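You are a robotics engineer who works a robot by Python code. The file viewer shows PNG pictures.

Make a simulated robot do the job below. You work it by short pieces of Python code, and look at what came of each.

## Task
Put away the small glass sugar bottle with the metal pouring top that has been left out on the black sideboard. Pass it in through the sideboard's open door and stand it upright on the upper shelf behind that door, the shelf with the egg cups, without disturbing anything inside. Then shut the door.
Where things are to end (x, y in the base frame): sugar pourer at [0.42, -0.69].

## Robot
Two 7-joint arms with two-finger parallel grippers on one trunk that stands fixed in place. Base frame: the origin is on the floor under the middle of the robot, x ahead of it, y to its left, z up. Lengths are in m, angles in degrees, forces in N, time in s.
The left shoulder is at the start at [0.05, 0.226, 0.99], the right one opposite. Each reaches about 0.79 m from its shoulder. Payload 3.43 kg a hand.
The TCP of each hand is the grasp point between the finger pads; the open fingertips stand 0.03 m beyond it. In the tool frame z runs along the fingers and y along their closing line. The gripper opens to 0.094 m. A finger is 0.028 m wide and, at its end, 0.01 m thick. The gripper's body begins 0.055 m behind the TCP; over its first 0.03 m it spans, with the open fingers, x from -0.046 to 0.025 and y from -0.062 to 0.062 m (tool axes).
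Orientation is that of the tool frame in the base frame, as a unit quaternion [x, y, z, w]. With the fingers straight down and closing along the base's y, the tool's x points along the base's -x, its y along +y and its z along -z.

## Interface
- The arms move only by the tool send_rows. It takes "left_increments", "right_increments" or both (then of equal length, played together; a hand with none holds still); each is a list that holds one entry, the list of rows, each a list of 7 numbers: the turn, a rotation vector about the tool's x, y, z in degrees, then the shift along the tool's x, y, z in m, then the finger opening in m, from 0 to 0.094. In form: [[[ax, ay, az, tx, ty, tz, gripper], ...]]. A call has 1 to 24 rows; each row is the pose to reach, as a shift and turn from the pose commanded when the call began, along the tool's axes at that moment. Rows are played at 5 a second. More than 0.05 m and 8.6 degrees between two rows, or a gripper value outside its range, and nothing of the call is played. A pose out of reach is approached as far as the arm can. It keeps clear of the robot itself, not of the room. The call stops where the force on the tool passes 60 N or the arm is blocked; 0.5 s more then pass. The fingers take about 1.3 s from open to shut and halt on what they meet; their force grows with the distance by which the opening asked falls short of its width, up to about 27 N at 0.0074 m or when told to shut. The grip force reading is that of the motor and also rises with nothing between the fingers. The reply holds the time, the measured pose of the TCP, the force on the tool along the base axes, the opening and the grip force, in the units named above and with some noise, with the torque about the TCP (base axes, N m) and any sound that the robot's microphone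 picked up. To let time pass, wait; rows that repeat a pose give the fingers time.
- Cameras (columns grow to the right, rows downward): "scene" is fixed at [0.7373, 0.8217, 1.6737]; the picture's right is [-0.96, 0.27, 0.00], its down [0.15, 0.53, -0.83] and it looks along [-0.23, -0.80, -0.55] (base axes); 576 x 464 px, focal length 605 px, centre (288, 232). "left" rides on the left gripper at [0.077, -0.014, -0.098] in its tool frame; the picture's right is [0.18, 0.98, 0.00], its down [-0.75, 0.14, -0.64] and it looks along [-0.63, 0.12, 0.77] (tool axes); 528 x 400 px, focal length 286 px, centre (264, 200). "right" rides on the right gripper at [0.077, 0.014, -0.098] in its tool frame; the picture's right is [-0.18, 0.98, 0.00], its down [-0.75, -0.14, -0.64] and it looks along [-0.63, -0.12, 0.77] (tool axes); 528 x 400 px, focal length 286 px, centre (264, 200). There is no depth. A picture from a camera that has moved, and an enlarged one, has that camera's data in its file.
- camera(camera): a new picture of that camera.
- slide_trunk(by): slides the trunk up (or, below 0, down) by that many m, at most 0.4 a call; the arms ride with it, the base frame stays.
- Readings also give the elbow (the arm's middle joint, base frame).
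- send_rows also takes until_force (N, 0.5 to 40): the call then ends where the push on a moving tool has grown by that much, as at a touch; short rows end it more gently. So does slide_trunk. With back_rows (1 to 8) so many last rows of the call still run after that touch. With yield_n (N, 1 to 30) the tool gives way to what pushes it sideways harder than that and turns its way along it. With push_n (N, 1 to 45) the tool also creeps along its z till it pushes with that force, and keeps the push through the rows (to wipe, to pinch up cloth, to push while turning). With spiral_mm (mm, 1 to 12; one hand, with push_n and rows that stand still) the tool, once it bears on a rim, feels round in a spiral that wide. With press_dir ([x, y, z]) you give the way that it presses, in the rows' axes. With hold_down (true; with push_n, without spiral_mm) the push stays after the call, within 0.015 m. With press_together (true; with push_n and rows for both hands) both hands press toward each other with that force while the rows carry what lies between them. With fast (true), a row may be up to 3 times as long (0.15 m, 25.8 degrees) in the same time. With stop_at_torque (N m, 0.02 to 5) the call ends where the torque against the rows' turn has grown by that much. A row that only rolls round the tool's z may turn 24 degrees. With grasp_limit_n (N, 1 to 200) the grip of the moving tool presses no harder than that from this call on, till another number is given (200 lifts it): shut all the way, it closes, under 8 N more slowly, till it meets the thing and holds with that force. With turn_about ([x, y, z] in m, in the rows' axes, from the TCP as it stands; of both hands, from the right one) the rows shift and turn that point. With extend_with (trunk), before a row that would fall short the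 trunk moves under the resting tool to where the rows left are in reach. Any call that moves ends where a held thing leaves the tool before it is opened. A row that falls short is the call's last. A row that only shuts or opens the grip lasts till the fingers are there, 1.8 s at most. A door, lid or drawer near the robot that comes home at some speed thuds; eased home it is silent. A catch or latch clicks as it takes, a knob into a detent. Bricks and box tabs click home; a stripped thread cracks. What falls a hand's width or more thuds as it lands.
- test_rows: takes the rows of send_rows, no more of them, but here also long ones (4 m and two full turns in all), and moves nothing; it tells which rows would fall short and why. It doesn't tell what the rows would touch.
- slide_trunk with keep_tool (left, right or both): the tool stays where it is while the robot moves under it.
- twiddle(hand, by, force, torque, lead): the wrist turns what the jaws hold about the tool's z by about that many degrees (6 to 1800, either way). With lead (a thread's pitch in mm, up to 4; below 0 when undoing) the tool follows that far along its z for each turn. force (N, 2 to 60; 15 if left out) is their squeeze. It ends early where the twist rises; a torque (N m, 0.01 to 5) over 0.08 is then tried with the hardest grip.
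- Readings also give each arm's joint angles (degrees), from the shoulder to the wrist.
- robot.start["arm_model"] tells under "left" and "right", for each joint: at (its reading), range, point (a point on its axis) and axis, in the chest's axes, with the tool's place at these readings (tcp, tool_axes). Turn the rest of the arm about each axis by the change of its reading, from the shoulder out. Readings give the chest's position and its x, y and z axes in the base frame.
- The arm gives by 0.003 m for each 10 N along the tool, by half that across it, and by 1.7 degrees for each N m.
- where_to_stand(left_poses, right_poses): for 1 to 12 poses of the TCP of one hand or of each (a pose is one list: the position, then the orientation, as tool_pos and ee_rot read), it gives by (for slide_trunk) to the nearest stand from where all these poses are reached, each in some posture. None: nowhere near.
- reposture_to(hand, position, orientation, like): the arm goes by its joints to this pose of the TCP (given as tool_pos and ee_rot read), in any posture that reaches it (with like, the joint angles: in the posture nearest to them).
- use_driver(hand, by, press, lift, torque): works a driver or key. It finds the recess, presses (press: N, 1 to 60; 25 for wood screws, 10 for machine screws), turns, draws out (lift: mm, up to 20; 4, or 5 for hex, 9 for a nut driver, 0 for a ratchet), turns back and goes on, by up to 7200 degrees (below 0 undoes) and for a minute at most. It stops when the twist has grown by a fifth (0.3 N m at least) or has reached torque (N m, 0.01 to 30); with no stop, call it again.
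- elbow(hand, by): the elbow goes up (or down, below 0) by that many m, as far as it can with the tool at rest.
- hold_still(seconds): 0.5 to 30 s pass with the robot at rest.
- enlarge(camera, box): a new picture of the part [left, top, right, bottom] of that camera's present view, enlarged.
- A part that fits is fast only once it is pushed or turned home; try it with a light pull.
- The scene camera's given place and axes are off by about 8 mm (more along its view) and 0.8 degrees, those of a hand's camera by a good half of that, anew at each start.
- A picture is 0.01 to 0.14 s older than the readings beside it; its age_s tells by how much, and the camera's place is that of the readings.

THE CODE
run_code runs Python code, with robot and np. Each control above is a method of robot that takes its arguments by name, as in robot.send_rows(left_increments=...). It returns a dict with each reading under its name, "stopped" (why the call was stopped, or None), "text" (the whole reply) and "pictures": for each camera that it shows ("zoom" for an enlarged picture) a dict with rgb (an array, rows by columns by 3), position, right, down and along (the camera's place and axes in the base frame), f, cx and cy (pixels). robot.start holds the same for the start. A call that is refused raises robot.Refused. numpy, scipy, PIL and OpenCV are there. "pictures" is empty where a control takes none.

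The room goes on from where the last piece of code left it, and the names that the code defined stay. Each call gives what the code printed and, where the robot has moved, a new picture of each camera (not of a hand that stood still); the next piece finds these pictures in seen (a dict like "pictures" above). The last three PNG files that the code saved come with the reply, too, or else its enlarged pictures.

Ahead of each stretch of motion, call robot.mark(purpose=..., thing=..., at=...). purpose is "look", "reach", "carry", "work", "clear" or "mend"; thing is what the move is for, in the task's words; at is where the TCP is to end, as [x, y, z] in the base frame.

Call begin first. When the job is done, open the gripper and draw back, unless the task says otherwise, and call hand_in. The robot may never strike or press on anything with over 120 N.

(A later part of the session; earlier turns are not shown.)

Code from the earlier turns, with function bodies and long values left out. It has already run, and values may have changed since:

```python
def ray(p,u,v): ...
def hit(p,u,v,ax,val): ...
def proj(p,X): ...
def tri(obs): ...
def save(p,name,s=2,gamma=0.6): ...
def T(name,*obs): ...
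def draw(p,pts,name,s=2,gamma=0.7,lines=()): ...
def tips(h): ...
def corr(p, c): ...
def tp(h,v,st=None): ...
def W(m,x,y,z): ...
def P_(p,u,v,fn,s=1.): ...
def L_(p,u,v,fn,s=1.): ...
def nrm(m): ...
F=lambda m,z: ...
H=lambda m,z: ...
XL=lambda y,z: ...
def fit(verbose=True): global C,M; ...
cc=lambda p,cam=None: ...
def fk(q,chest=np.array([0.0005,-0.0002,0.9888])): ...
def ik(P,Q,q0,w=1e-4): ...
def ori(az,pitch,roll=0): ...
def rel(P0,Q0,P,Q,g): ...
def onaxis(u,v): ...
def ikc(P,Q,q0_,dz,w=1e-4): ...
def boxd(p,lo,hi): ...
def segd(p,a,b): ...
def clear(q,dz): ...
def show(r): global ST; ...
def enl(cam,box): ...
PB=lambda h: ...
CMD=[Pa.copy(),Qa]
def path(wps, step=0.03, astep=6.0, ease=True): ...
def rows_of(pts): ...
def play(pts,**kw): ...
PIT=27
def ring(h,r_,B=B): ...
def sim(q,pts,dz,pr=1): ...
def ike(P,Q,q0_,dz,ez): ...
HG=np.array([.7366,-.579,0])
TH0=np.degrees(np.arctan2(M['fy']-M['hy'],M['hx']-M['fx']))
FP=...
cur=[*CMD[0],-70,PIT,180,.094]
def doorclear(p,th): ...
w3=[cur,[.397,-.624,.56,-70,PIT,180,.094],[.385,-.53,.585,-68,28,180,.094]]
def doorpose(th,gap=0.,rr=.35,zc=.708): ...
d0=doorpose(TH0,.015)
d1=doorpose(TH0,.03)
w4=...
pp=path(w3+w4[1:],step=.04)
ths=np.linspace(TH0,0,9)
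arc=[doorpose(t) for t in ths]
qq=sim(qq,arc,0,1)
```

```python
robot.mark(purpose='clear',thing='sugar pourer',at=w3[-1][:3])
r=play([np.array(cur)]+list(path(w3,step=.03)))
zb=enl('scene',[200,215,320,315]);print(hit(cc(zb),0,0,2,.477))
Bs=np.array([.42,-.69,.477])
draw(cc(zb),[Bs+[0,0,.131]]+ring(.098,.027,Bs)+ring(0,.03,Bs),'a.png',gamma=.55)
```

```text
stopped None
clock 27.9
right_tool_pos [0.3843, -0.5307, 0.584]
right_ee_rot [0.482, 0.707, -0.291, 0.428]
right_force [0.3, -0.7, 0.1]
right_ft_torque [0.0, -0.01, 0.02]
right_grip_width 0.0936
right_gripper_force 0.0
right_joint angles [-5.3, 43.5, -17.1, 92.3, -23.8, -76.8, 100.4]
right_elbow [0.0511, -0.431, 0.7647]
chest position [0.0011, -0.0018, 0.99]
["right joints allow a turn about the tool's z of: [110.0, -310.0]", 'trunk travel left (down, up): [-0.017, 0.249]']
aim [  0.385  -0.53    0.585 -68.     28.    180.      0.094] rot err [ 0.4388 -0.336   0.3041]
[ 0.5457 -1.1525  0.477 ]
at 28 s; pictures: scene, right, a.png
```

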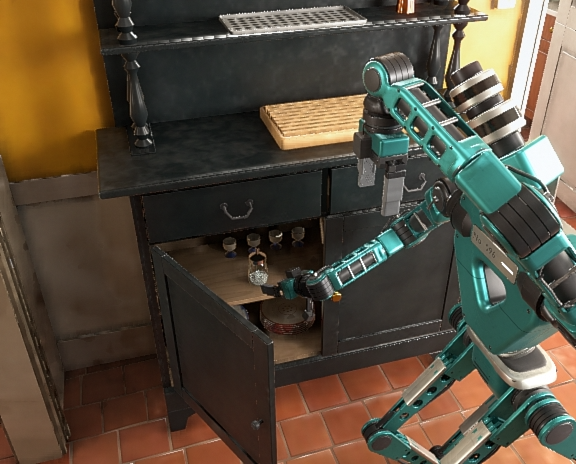

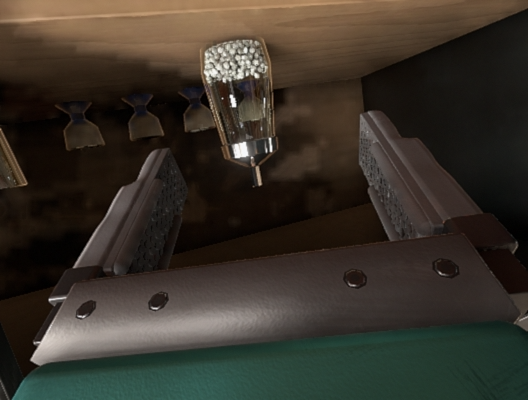

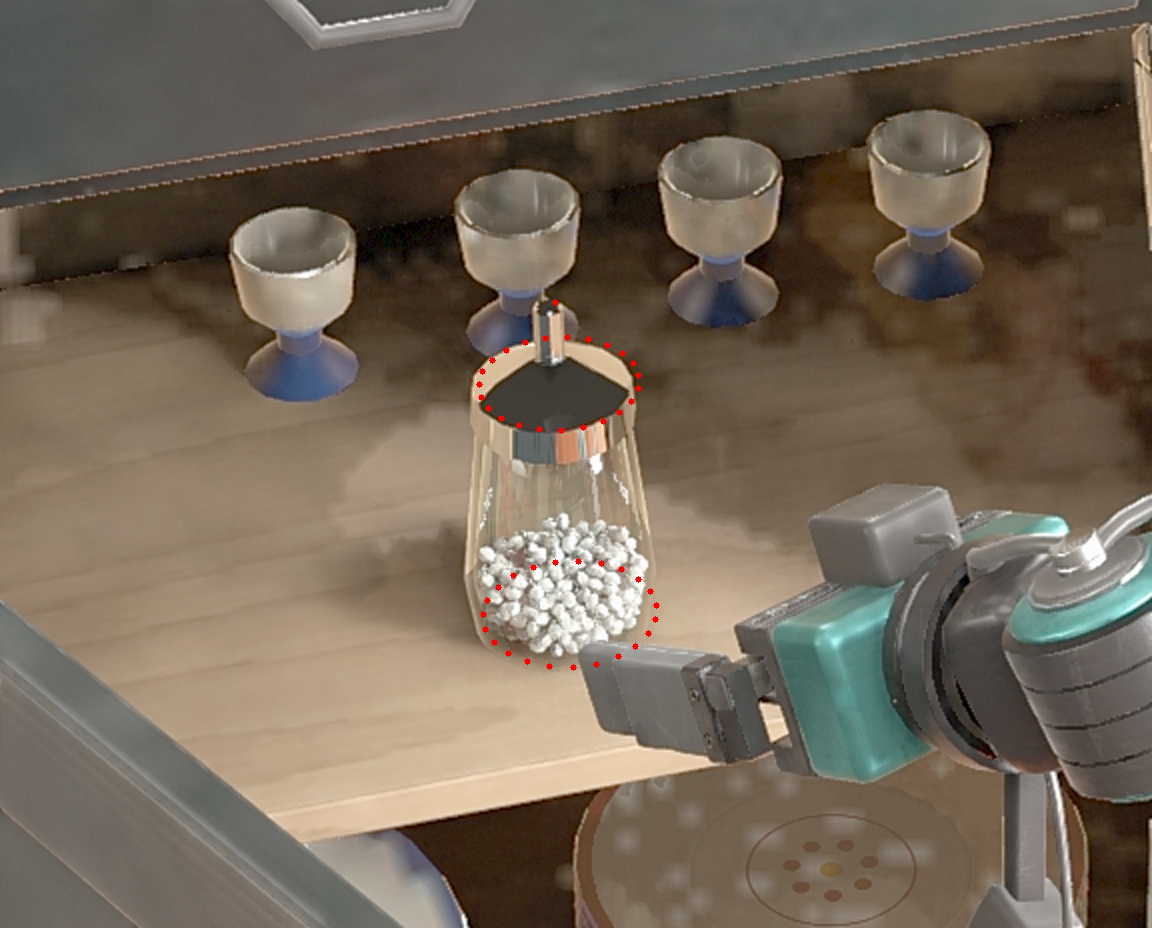

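```python
def doorpose(th,gap=0.,rr=.36,zc=.712):
    t=np.radians(th);u=np.array([-np.cos(t),np.sin(t),0]);n=np.array([np.sin(t),np.cos(t),0])
    az=np.interp(th,[4,40,65],[-74,-64,-70]);pi=np.interp(th,[4,40,65],[36,48,62]);Q=ori(az,pi,180)
    tip=Q.apply([0,0,.03]);s=-(Q.apply(FP)@n).min()
    P=HG+u*(rr-tip@u)+n*(s+gap);P[2]=zc-tip[2]
    return [*P,az,pi,180,0.]
d0=doorpose(TH0,.015);d1=doorpose(TH0,.028)
w4=[w3[-1],[.42,-.42,.69,-56,36,180,.04],[.49,-.33,.80,-45,45,180,0],[.57,-.27,.817,-48,53,180,0],[d1[0],d1[1],.795,-61,60,180,0],d0]
pts=path(w4,step=.036);print(len(pts),np.min([doorclear(p,TH0) for p in path(w4,step=.01)],axis=0))
ths=np.linspace(TH0,0,9);arc=[doorpose(t) for t in ths];print([tuple(map(float,doorclear(p,t))) for p,t in zip(arc,ths)])
t=robot.test_rows(right_increments=[rows_of(w4[1:]+arc)])['text'];print(t)
if 'every row' in t:
    robot.mark(purpose='reach',thing='sideboard door',at=[float(v) for v in d0[:3]])
    r=play(pts)
    zd=enl('scene',[140,220,330,400])
```

```text
18 [0.014 0.033]
[(0.0, 0.032), (0.0, 0.027), (0.0, 0.022), (0.0, 0.016), (0.0, 0.013), (0.0, 0.025), (0.0, 0.042), (0.0, 0.06), (0.0, 0.065)]
every row is in reach
stopped None
clock 31.8
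right_tool_pos [0.608, -0.2262, 0.7367]
right_ee_rot [0.558, 0.794, -0.14, 0.195]
right_force [-0.2, -0.2, -0.6]
right_ft_torque [0.02, -0.04, -0.01]
right_grip_width 0.0
right_gripper_force 0.1
right_joint angles [55.1, 3.8, -26.3, 58.0, -4.4, -106.5, 82.3]
right_elbow [0.3051, -0.2368, 0.8286]
chest position [-0.0008, 0.0005, 0.9912]
["right joints allow a turn about the tool's z of: [100.0, -280.0]", 'trunk travel left (down, up): [-0.017, 0.249]']
aim [  0.6073  -0.2267   0.7385 -70.      62.     180.       0.    ] rot err [0.3614 0.2144 0.1068]
at 32 s; pictures: scene, right, 076_zoom.png
```

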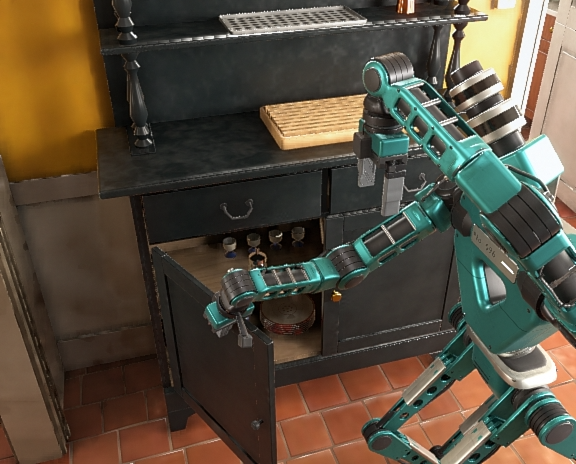

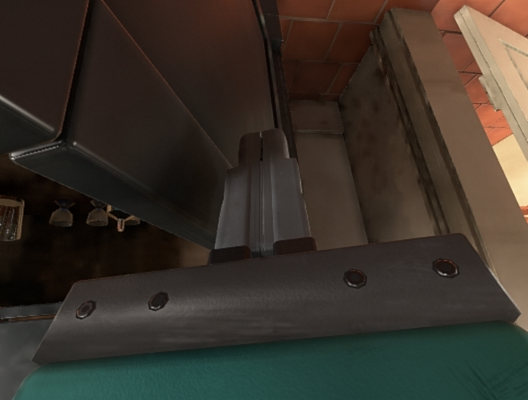

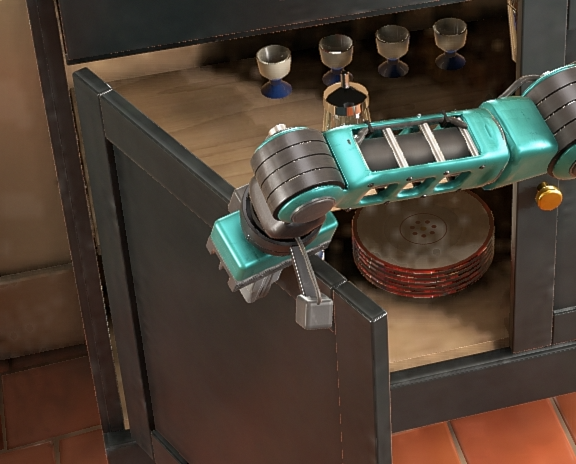

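```python
p=dict(seen['right']);p['cam']='right'
t_=np.radians(TH0);u=np.array([-np.cos(t_),np.sin(t_),0]);n=np.array([np.sin(t_),np.cos(t_),0])
for uv in ((66,143),(12,156),(212,236)):
    X=hit(cc(p),*uv,2,M['zd1']);print((X-HG)@u,(X-HG)@n)
v=np.r_[.35,.55,.8,np.ones(15),.85,.65,.5,.35];ths=TH0-(TH0-5)*np.cumsum(v)/v.sum()
pts=[doorpose(TH0,.007),doorpose(TH0,.001)]+[doorpose(t) for t in ths]
qq=np.array(ST['right_joint angles']);mn=[]
for p_,th in zip(pts[2:],ths):
    qq=sim(qq,[p_],0,0);a=fk(qq)[2];t_=np.radians(th);u=np.array([-np.cos(t_),np.sin(t_),0]);n=np.array([np.sin(t_),np.cos(t_),0])
    mn.append(min(boxd(np.array([(x-HG)@u,(x-HG)@n,x[2]]),[0,-.017,.19],[.496,0,.743]) for x in [a[3]+(a[5]-a[3])*s for s in np.linspace(0,1,15)]))
print(np.round(mn,3))
if min(mn)>.065:
    robot.mark(purpose='work',thing='sideboard door',at=[float(v) for v in doorpose(0)[:3]])
    r=play(pts)
```

```text
0.437630013535571 -0.0012764983984665773
0.4379716588816409 -0.01732580590842158
0.34392462050224093 -0.004733386365321614
[0.14  0.136 0.128 0.115 0.103 0.094 0.088 0.084 0.082 0.082 0.083 0.085
 0.089 0.096 0.105 0.115 0.127 0.14  0.152 0.16  0.167 0.172]
stopped None
clock 36.8
right_tool_pos [0.3715, -0.5129, 0.7304]
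right_ee_rot [0.537, 0.714, -0.271, 0.359]
right_force [-0.1, -0.4, 0.2]
right_ft_torque [0.01, 0.03, 0.03]
right_grip_width 0.0
right_gripper_force 0.2
right_joint angles [3.1, 12.0, 20.9, 117.1, -31.3, -89.3, 45.3]
right_elbow [0.082, -0.2938, 0.6947]
chest position [-0.0001, -0.0005, 0.9901]
["right joints allow a turn about the tool's z of: [70.0, -290.0]", 'trunk travel left (down, up): [-0.017, 0.249]']
aim [  0.3722  -0.5135   0.7298 -73.7222  36.3333 180.       0.    ] rot err [0.2193 0.2189 0.0607]
at 37 s; pictures: scene, right
```

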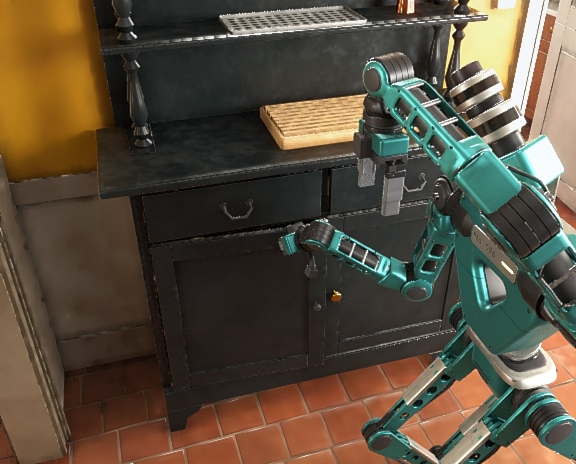

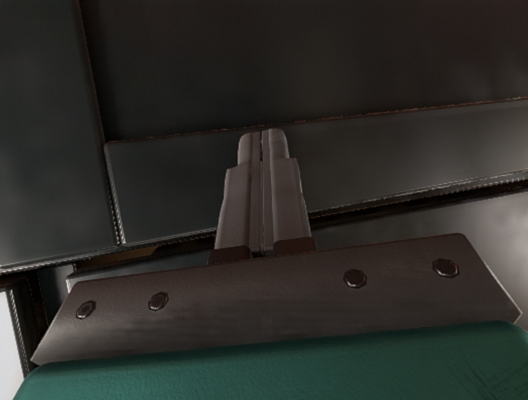

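```python
r=play([doorpose(t) for t in np.r_[np.arange(4.3,1,-.7),np.arange(1,-3.1,-.4)]],until_force=8)
zd=enl('scene',[130,190,380,410]);save(zd,'a.png',2,.55)
```

```text
stopped stopped in row 10 (right hand): the force on the tool changed by as much as was asked; the commanded pose now lies on the row's line, as far along as the tool got
clock 39.5
right_tool_pos [0.3685, -0.5399, 0.729]
right_ee_rot [0.536, 0.712, -0.271, 0.363]
right_force [0.5, 0.6, -0.3]
right_ft_torque [0.0, 0.0, 0.01]
right_grip_width 0.0
right_gripper_force 0.1
right_joint angles [2.8, 14.1, 24.7, 114.9, -27.9, -86.1, 44.1]
right_elbow [0.0827, -0.3093, 0.701]
chest position [-0.0001, -0.0004, 0.9901]
["right joints allow a turn about the tool's z of: [90.0, -280.0]", 'trunk travel left (down, up): [-0.017, 0.249]', 'heard: click', "stopped in row 10 (right hand): the force on the tool changed by as much as was asked; the commanded pose now lies on the row's line, as far along as the tool got"]
aim [  0.3699  -0.5645   0.7296 -74.      36.     180.       0.    ] rot err [-0.2292  0.1116  0.0623]
at 39 s; pictures: scene, right, a.png
```

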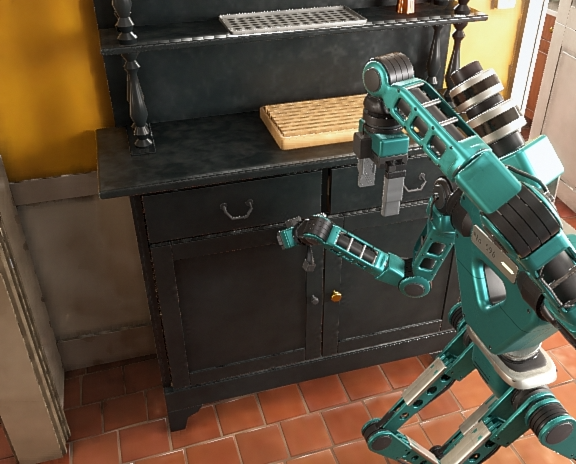

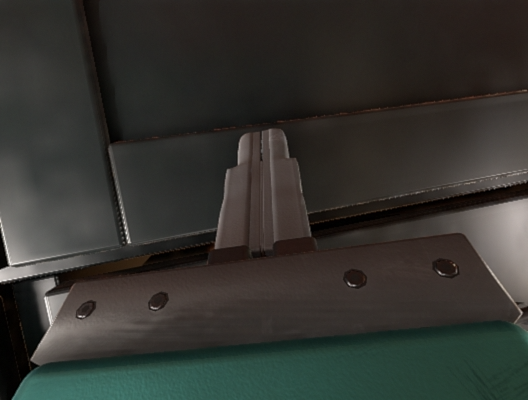

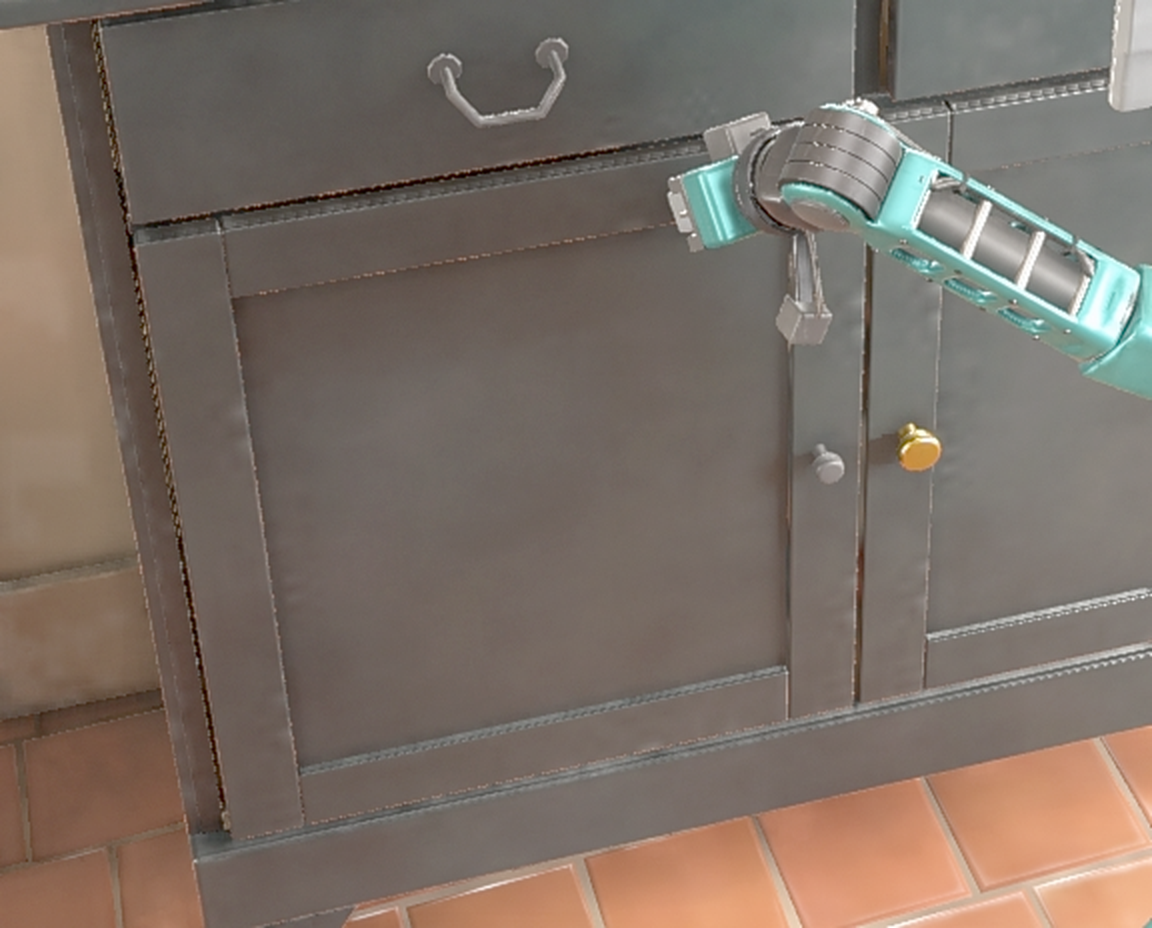

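```python
w5=[[*CMD[0],-74,36,180,0],[.367,-.505,.735,-72,36,180,.0],[.375,-.42,.745,-62,36,180,.094]]
pts=path(w5,step=.025)
t=robot.test_rows(right_increments=[rows_of(pts)])['text'];print(t)
if 'every row' in t:
    robot.mark(purpose='clear',thing='sideboard door',at=w5[-1][:3])
    r=play(pts)
    zd=enl('scene',[130,170,380,410]);save(zd,'a.png',2,.55)
    ze=enl('scene',[280,185,365,255]);save(ze,'b.png',1,.55)
```

```text
every row is in reach
stopped None
clock 41.3
right_tool_pos [0.3773, -0.4206, 0.7451]
right_ee_rot [0.462, 0.762, -0.238, 0.387]
right_force [-0.4, -0.5, -0.2]
right_ft_torque [0.0, 0.02, 0.0]
right_grip_width 0.0942
right_gripper_force 0.1
right_joint angles [-0.8, 6.8, 9.3, 128.7, -35.2, -92.3, 41.7]
right_elbow [0.0643, -0.2638, 0.6864]
chest position [-0.0001, -0.0004, 0.9902]
["right joints allow a turn about the tool's z of: [30.0, -280.0]", 'trunk travel left (down, up): [-0.017, 0.249]']
aim [  0.375  -0.42    0.745 -62.     36.    180.      0.094] rot err [ 0.6631 -0.0265  0.1189]
at 41 s; pictures: scene, right, a.png, b.png
```

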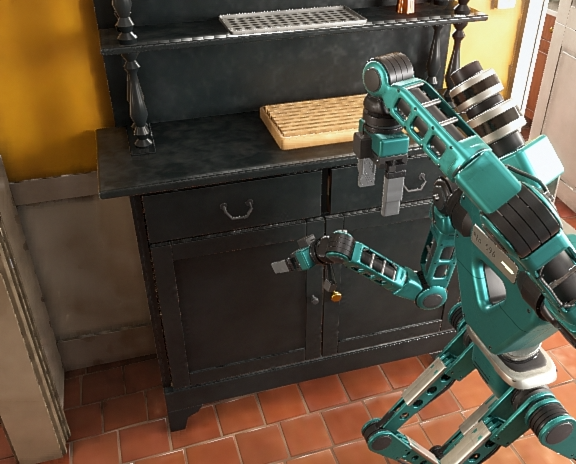

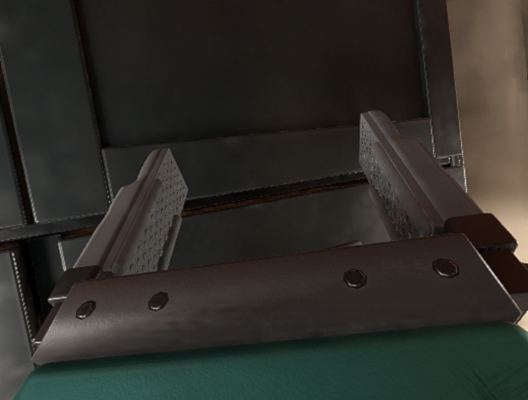

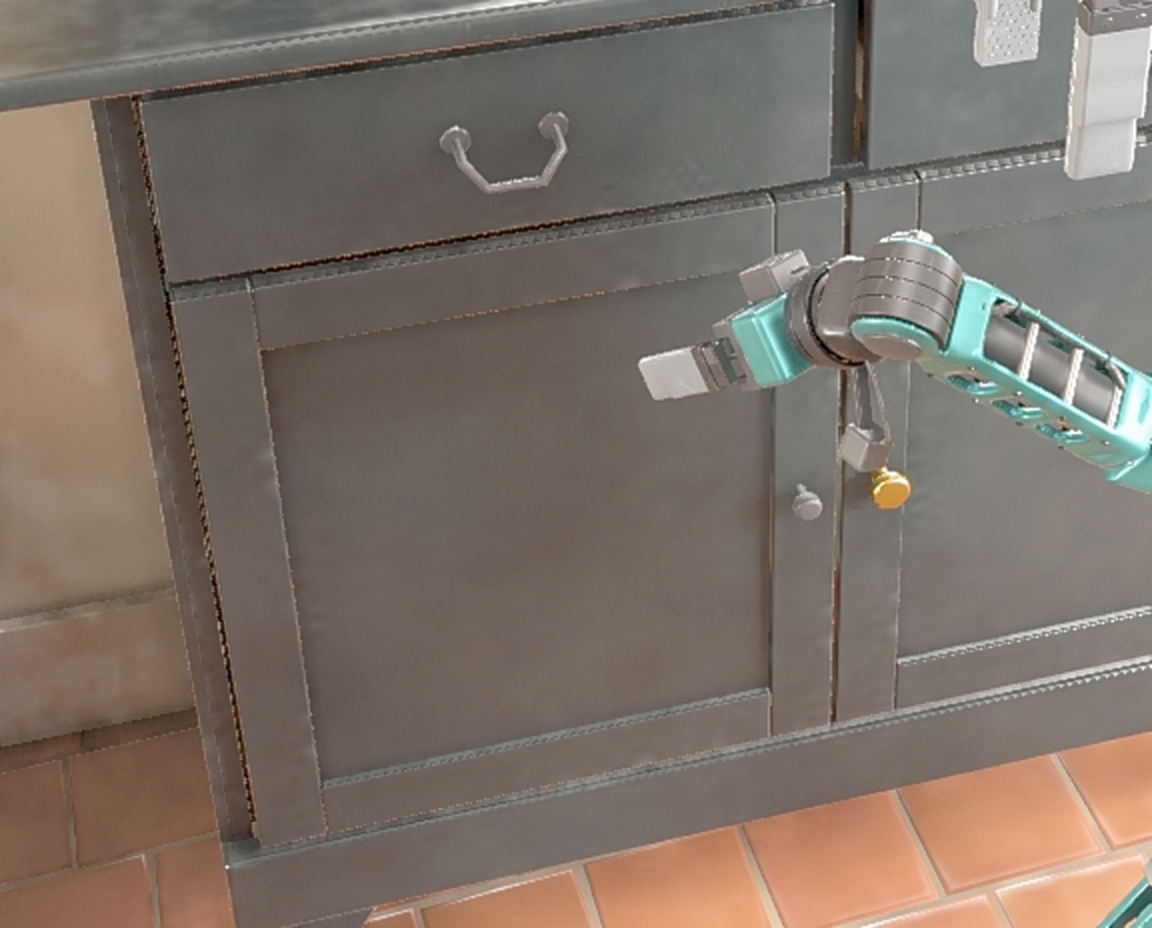

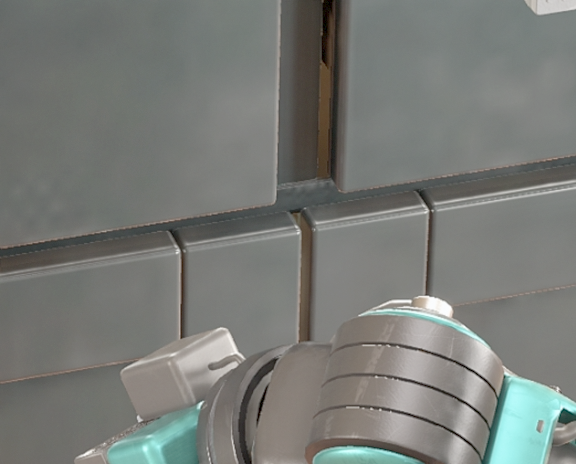

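Request:
hand_in()

```text
Handed in.
```

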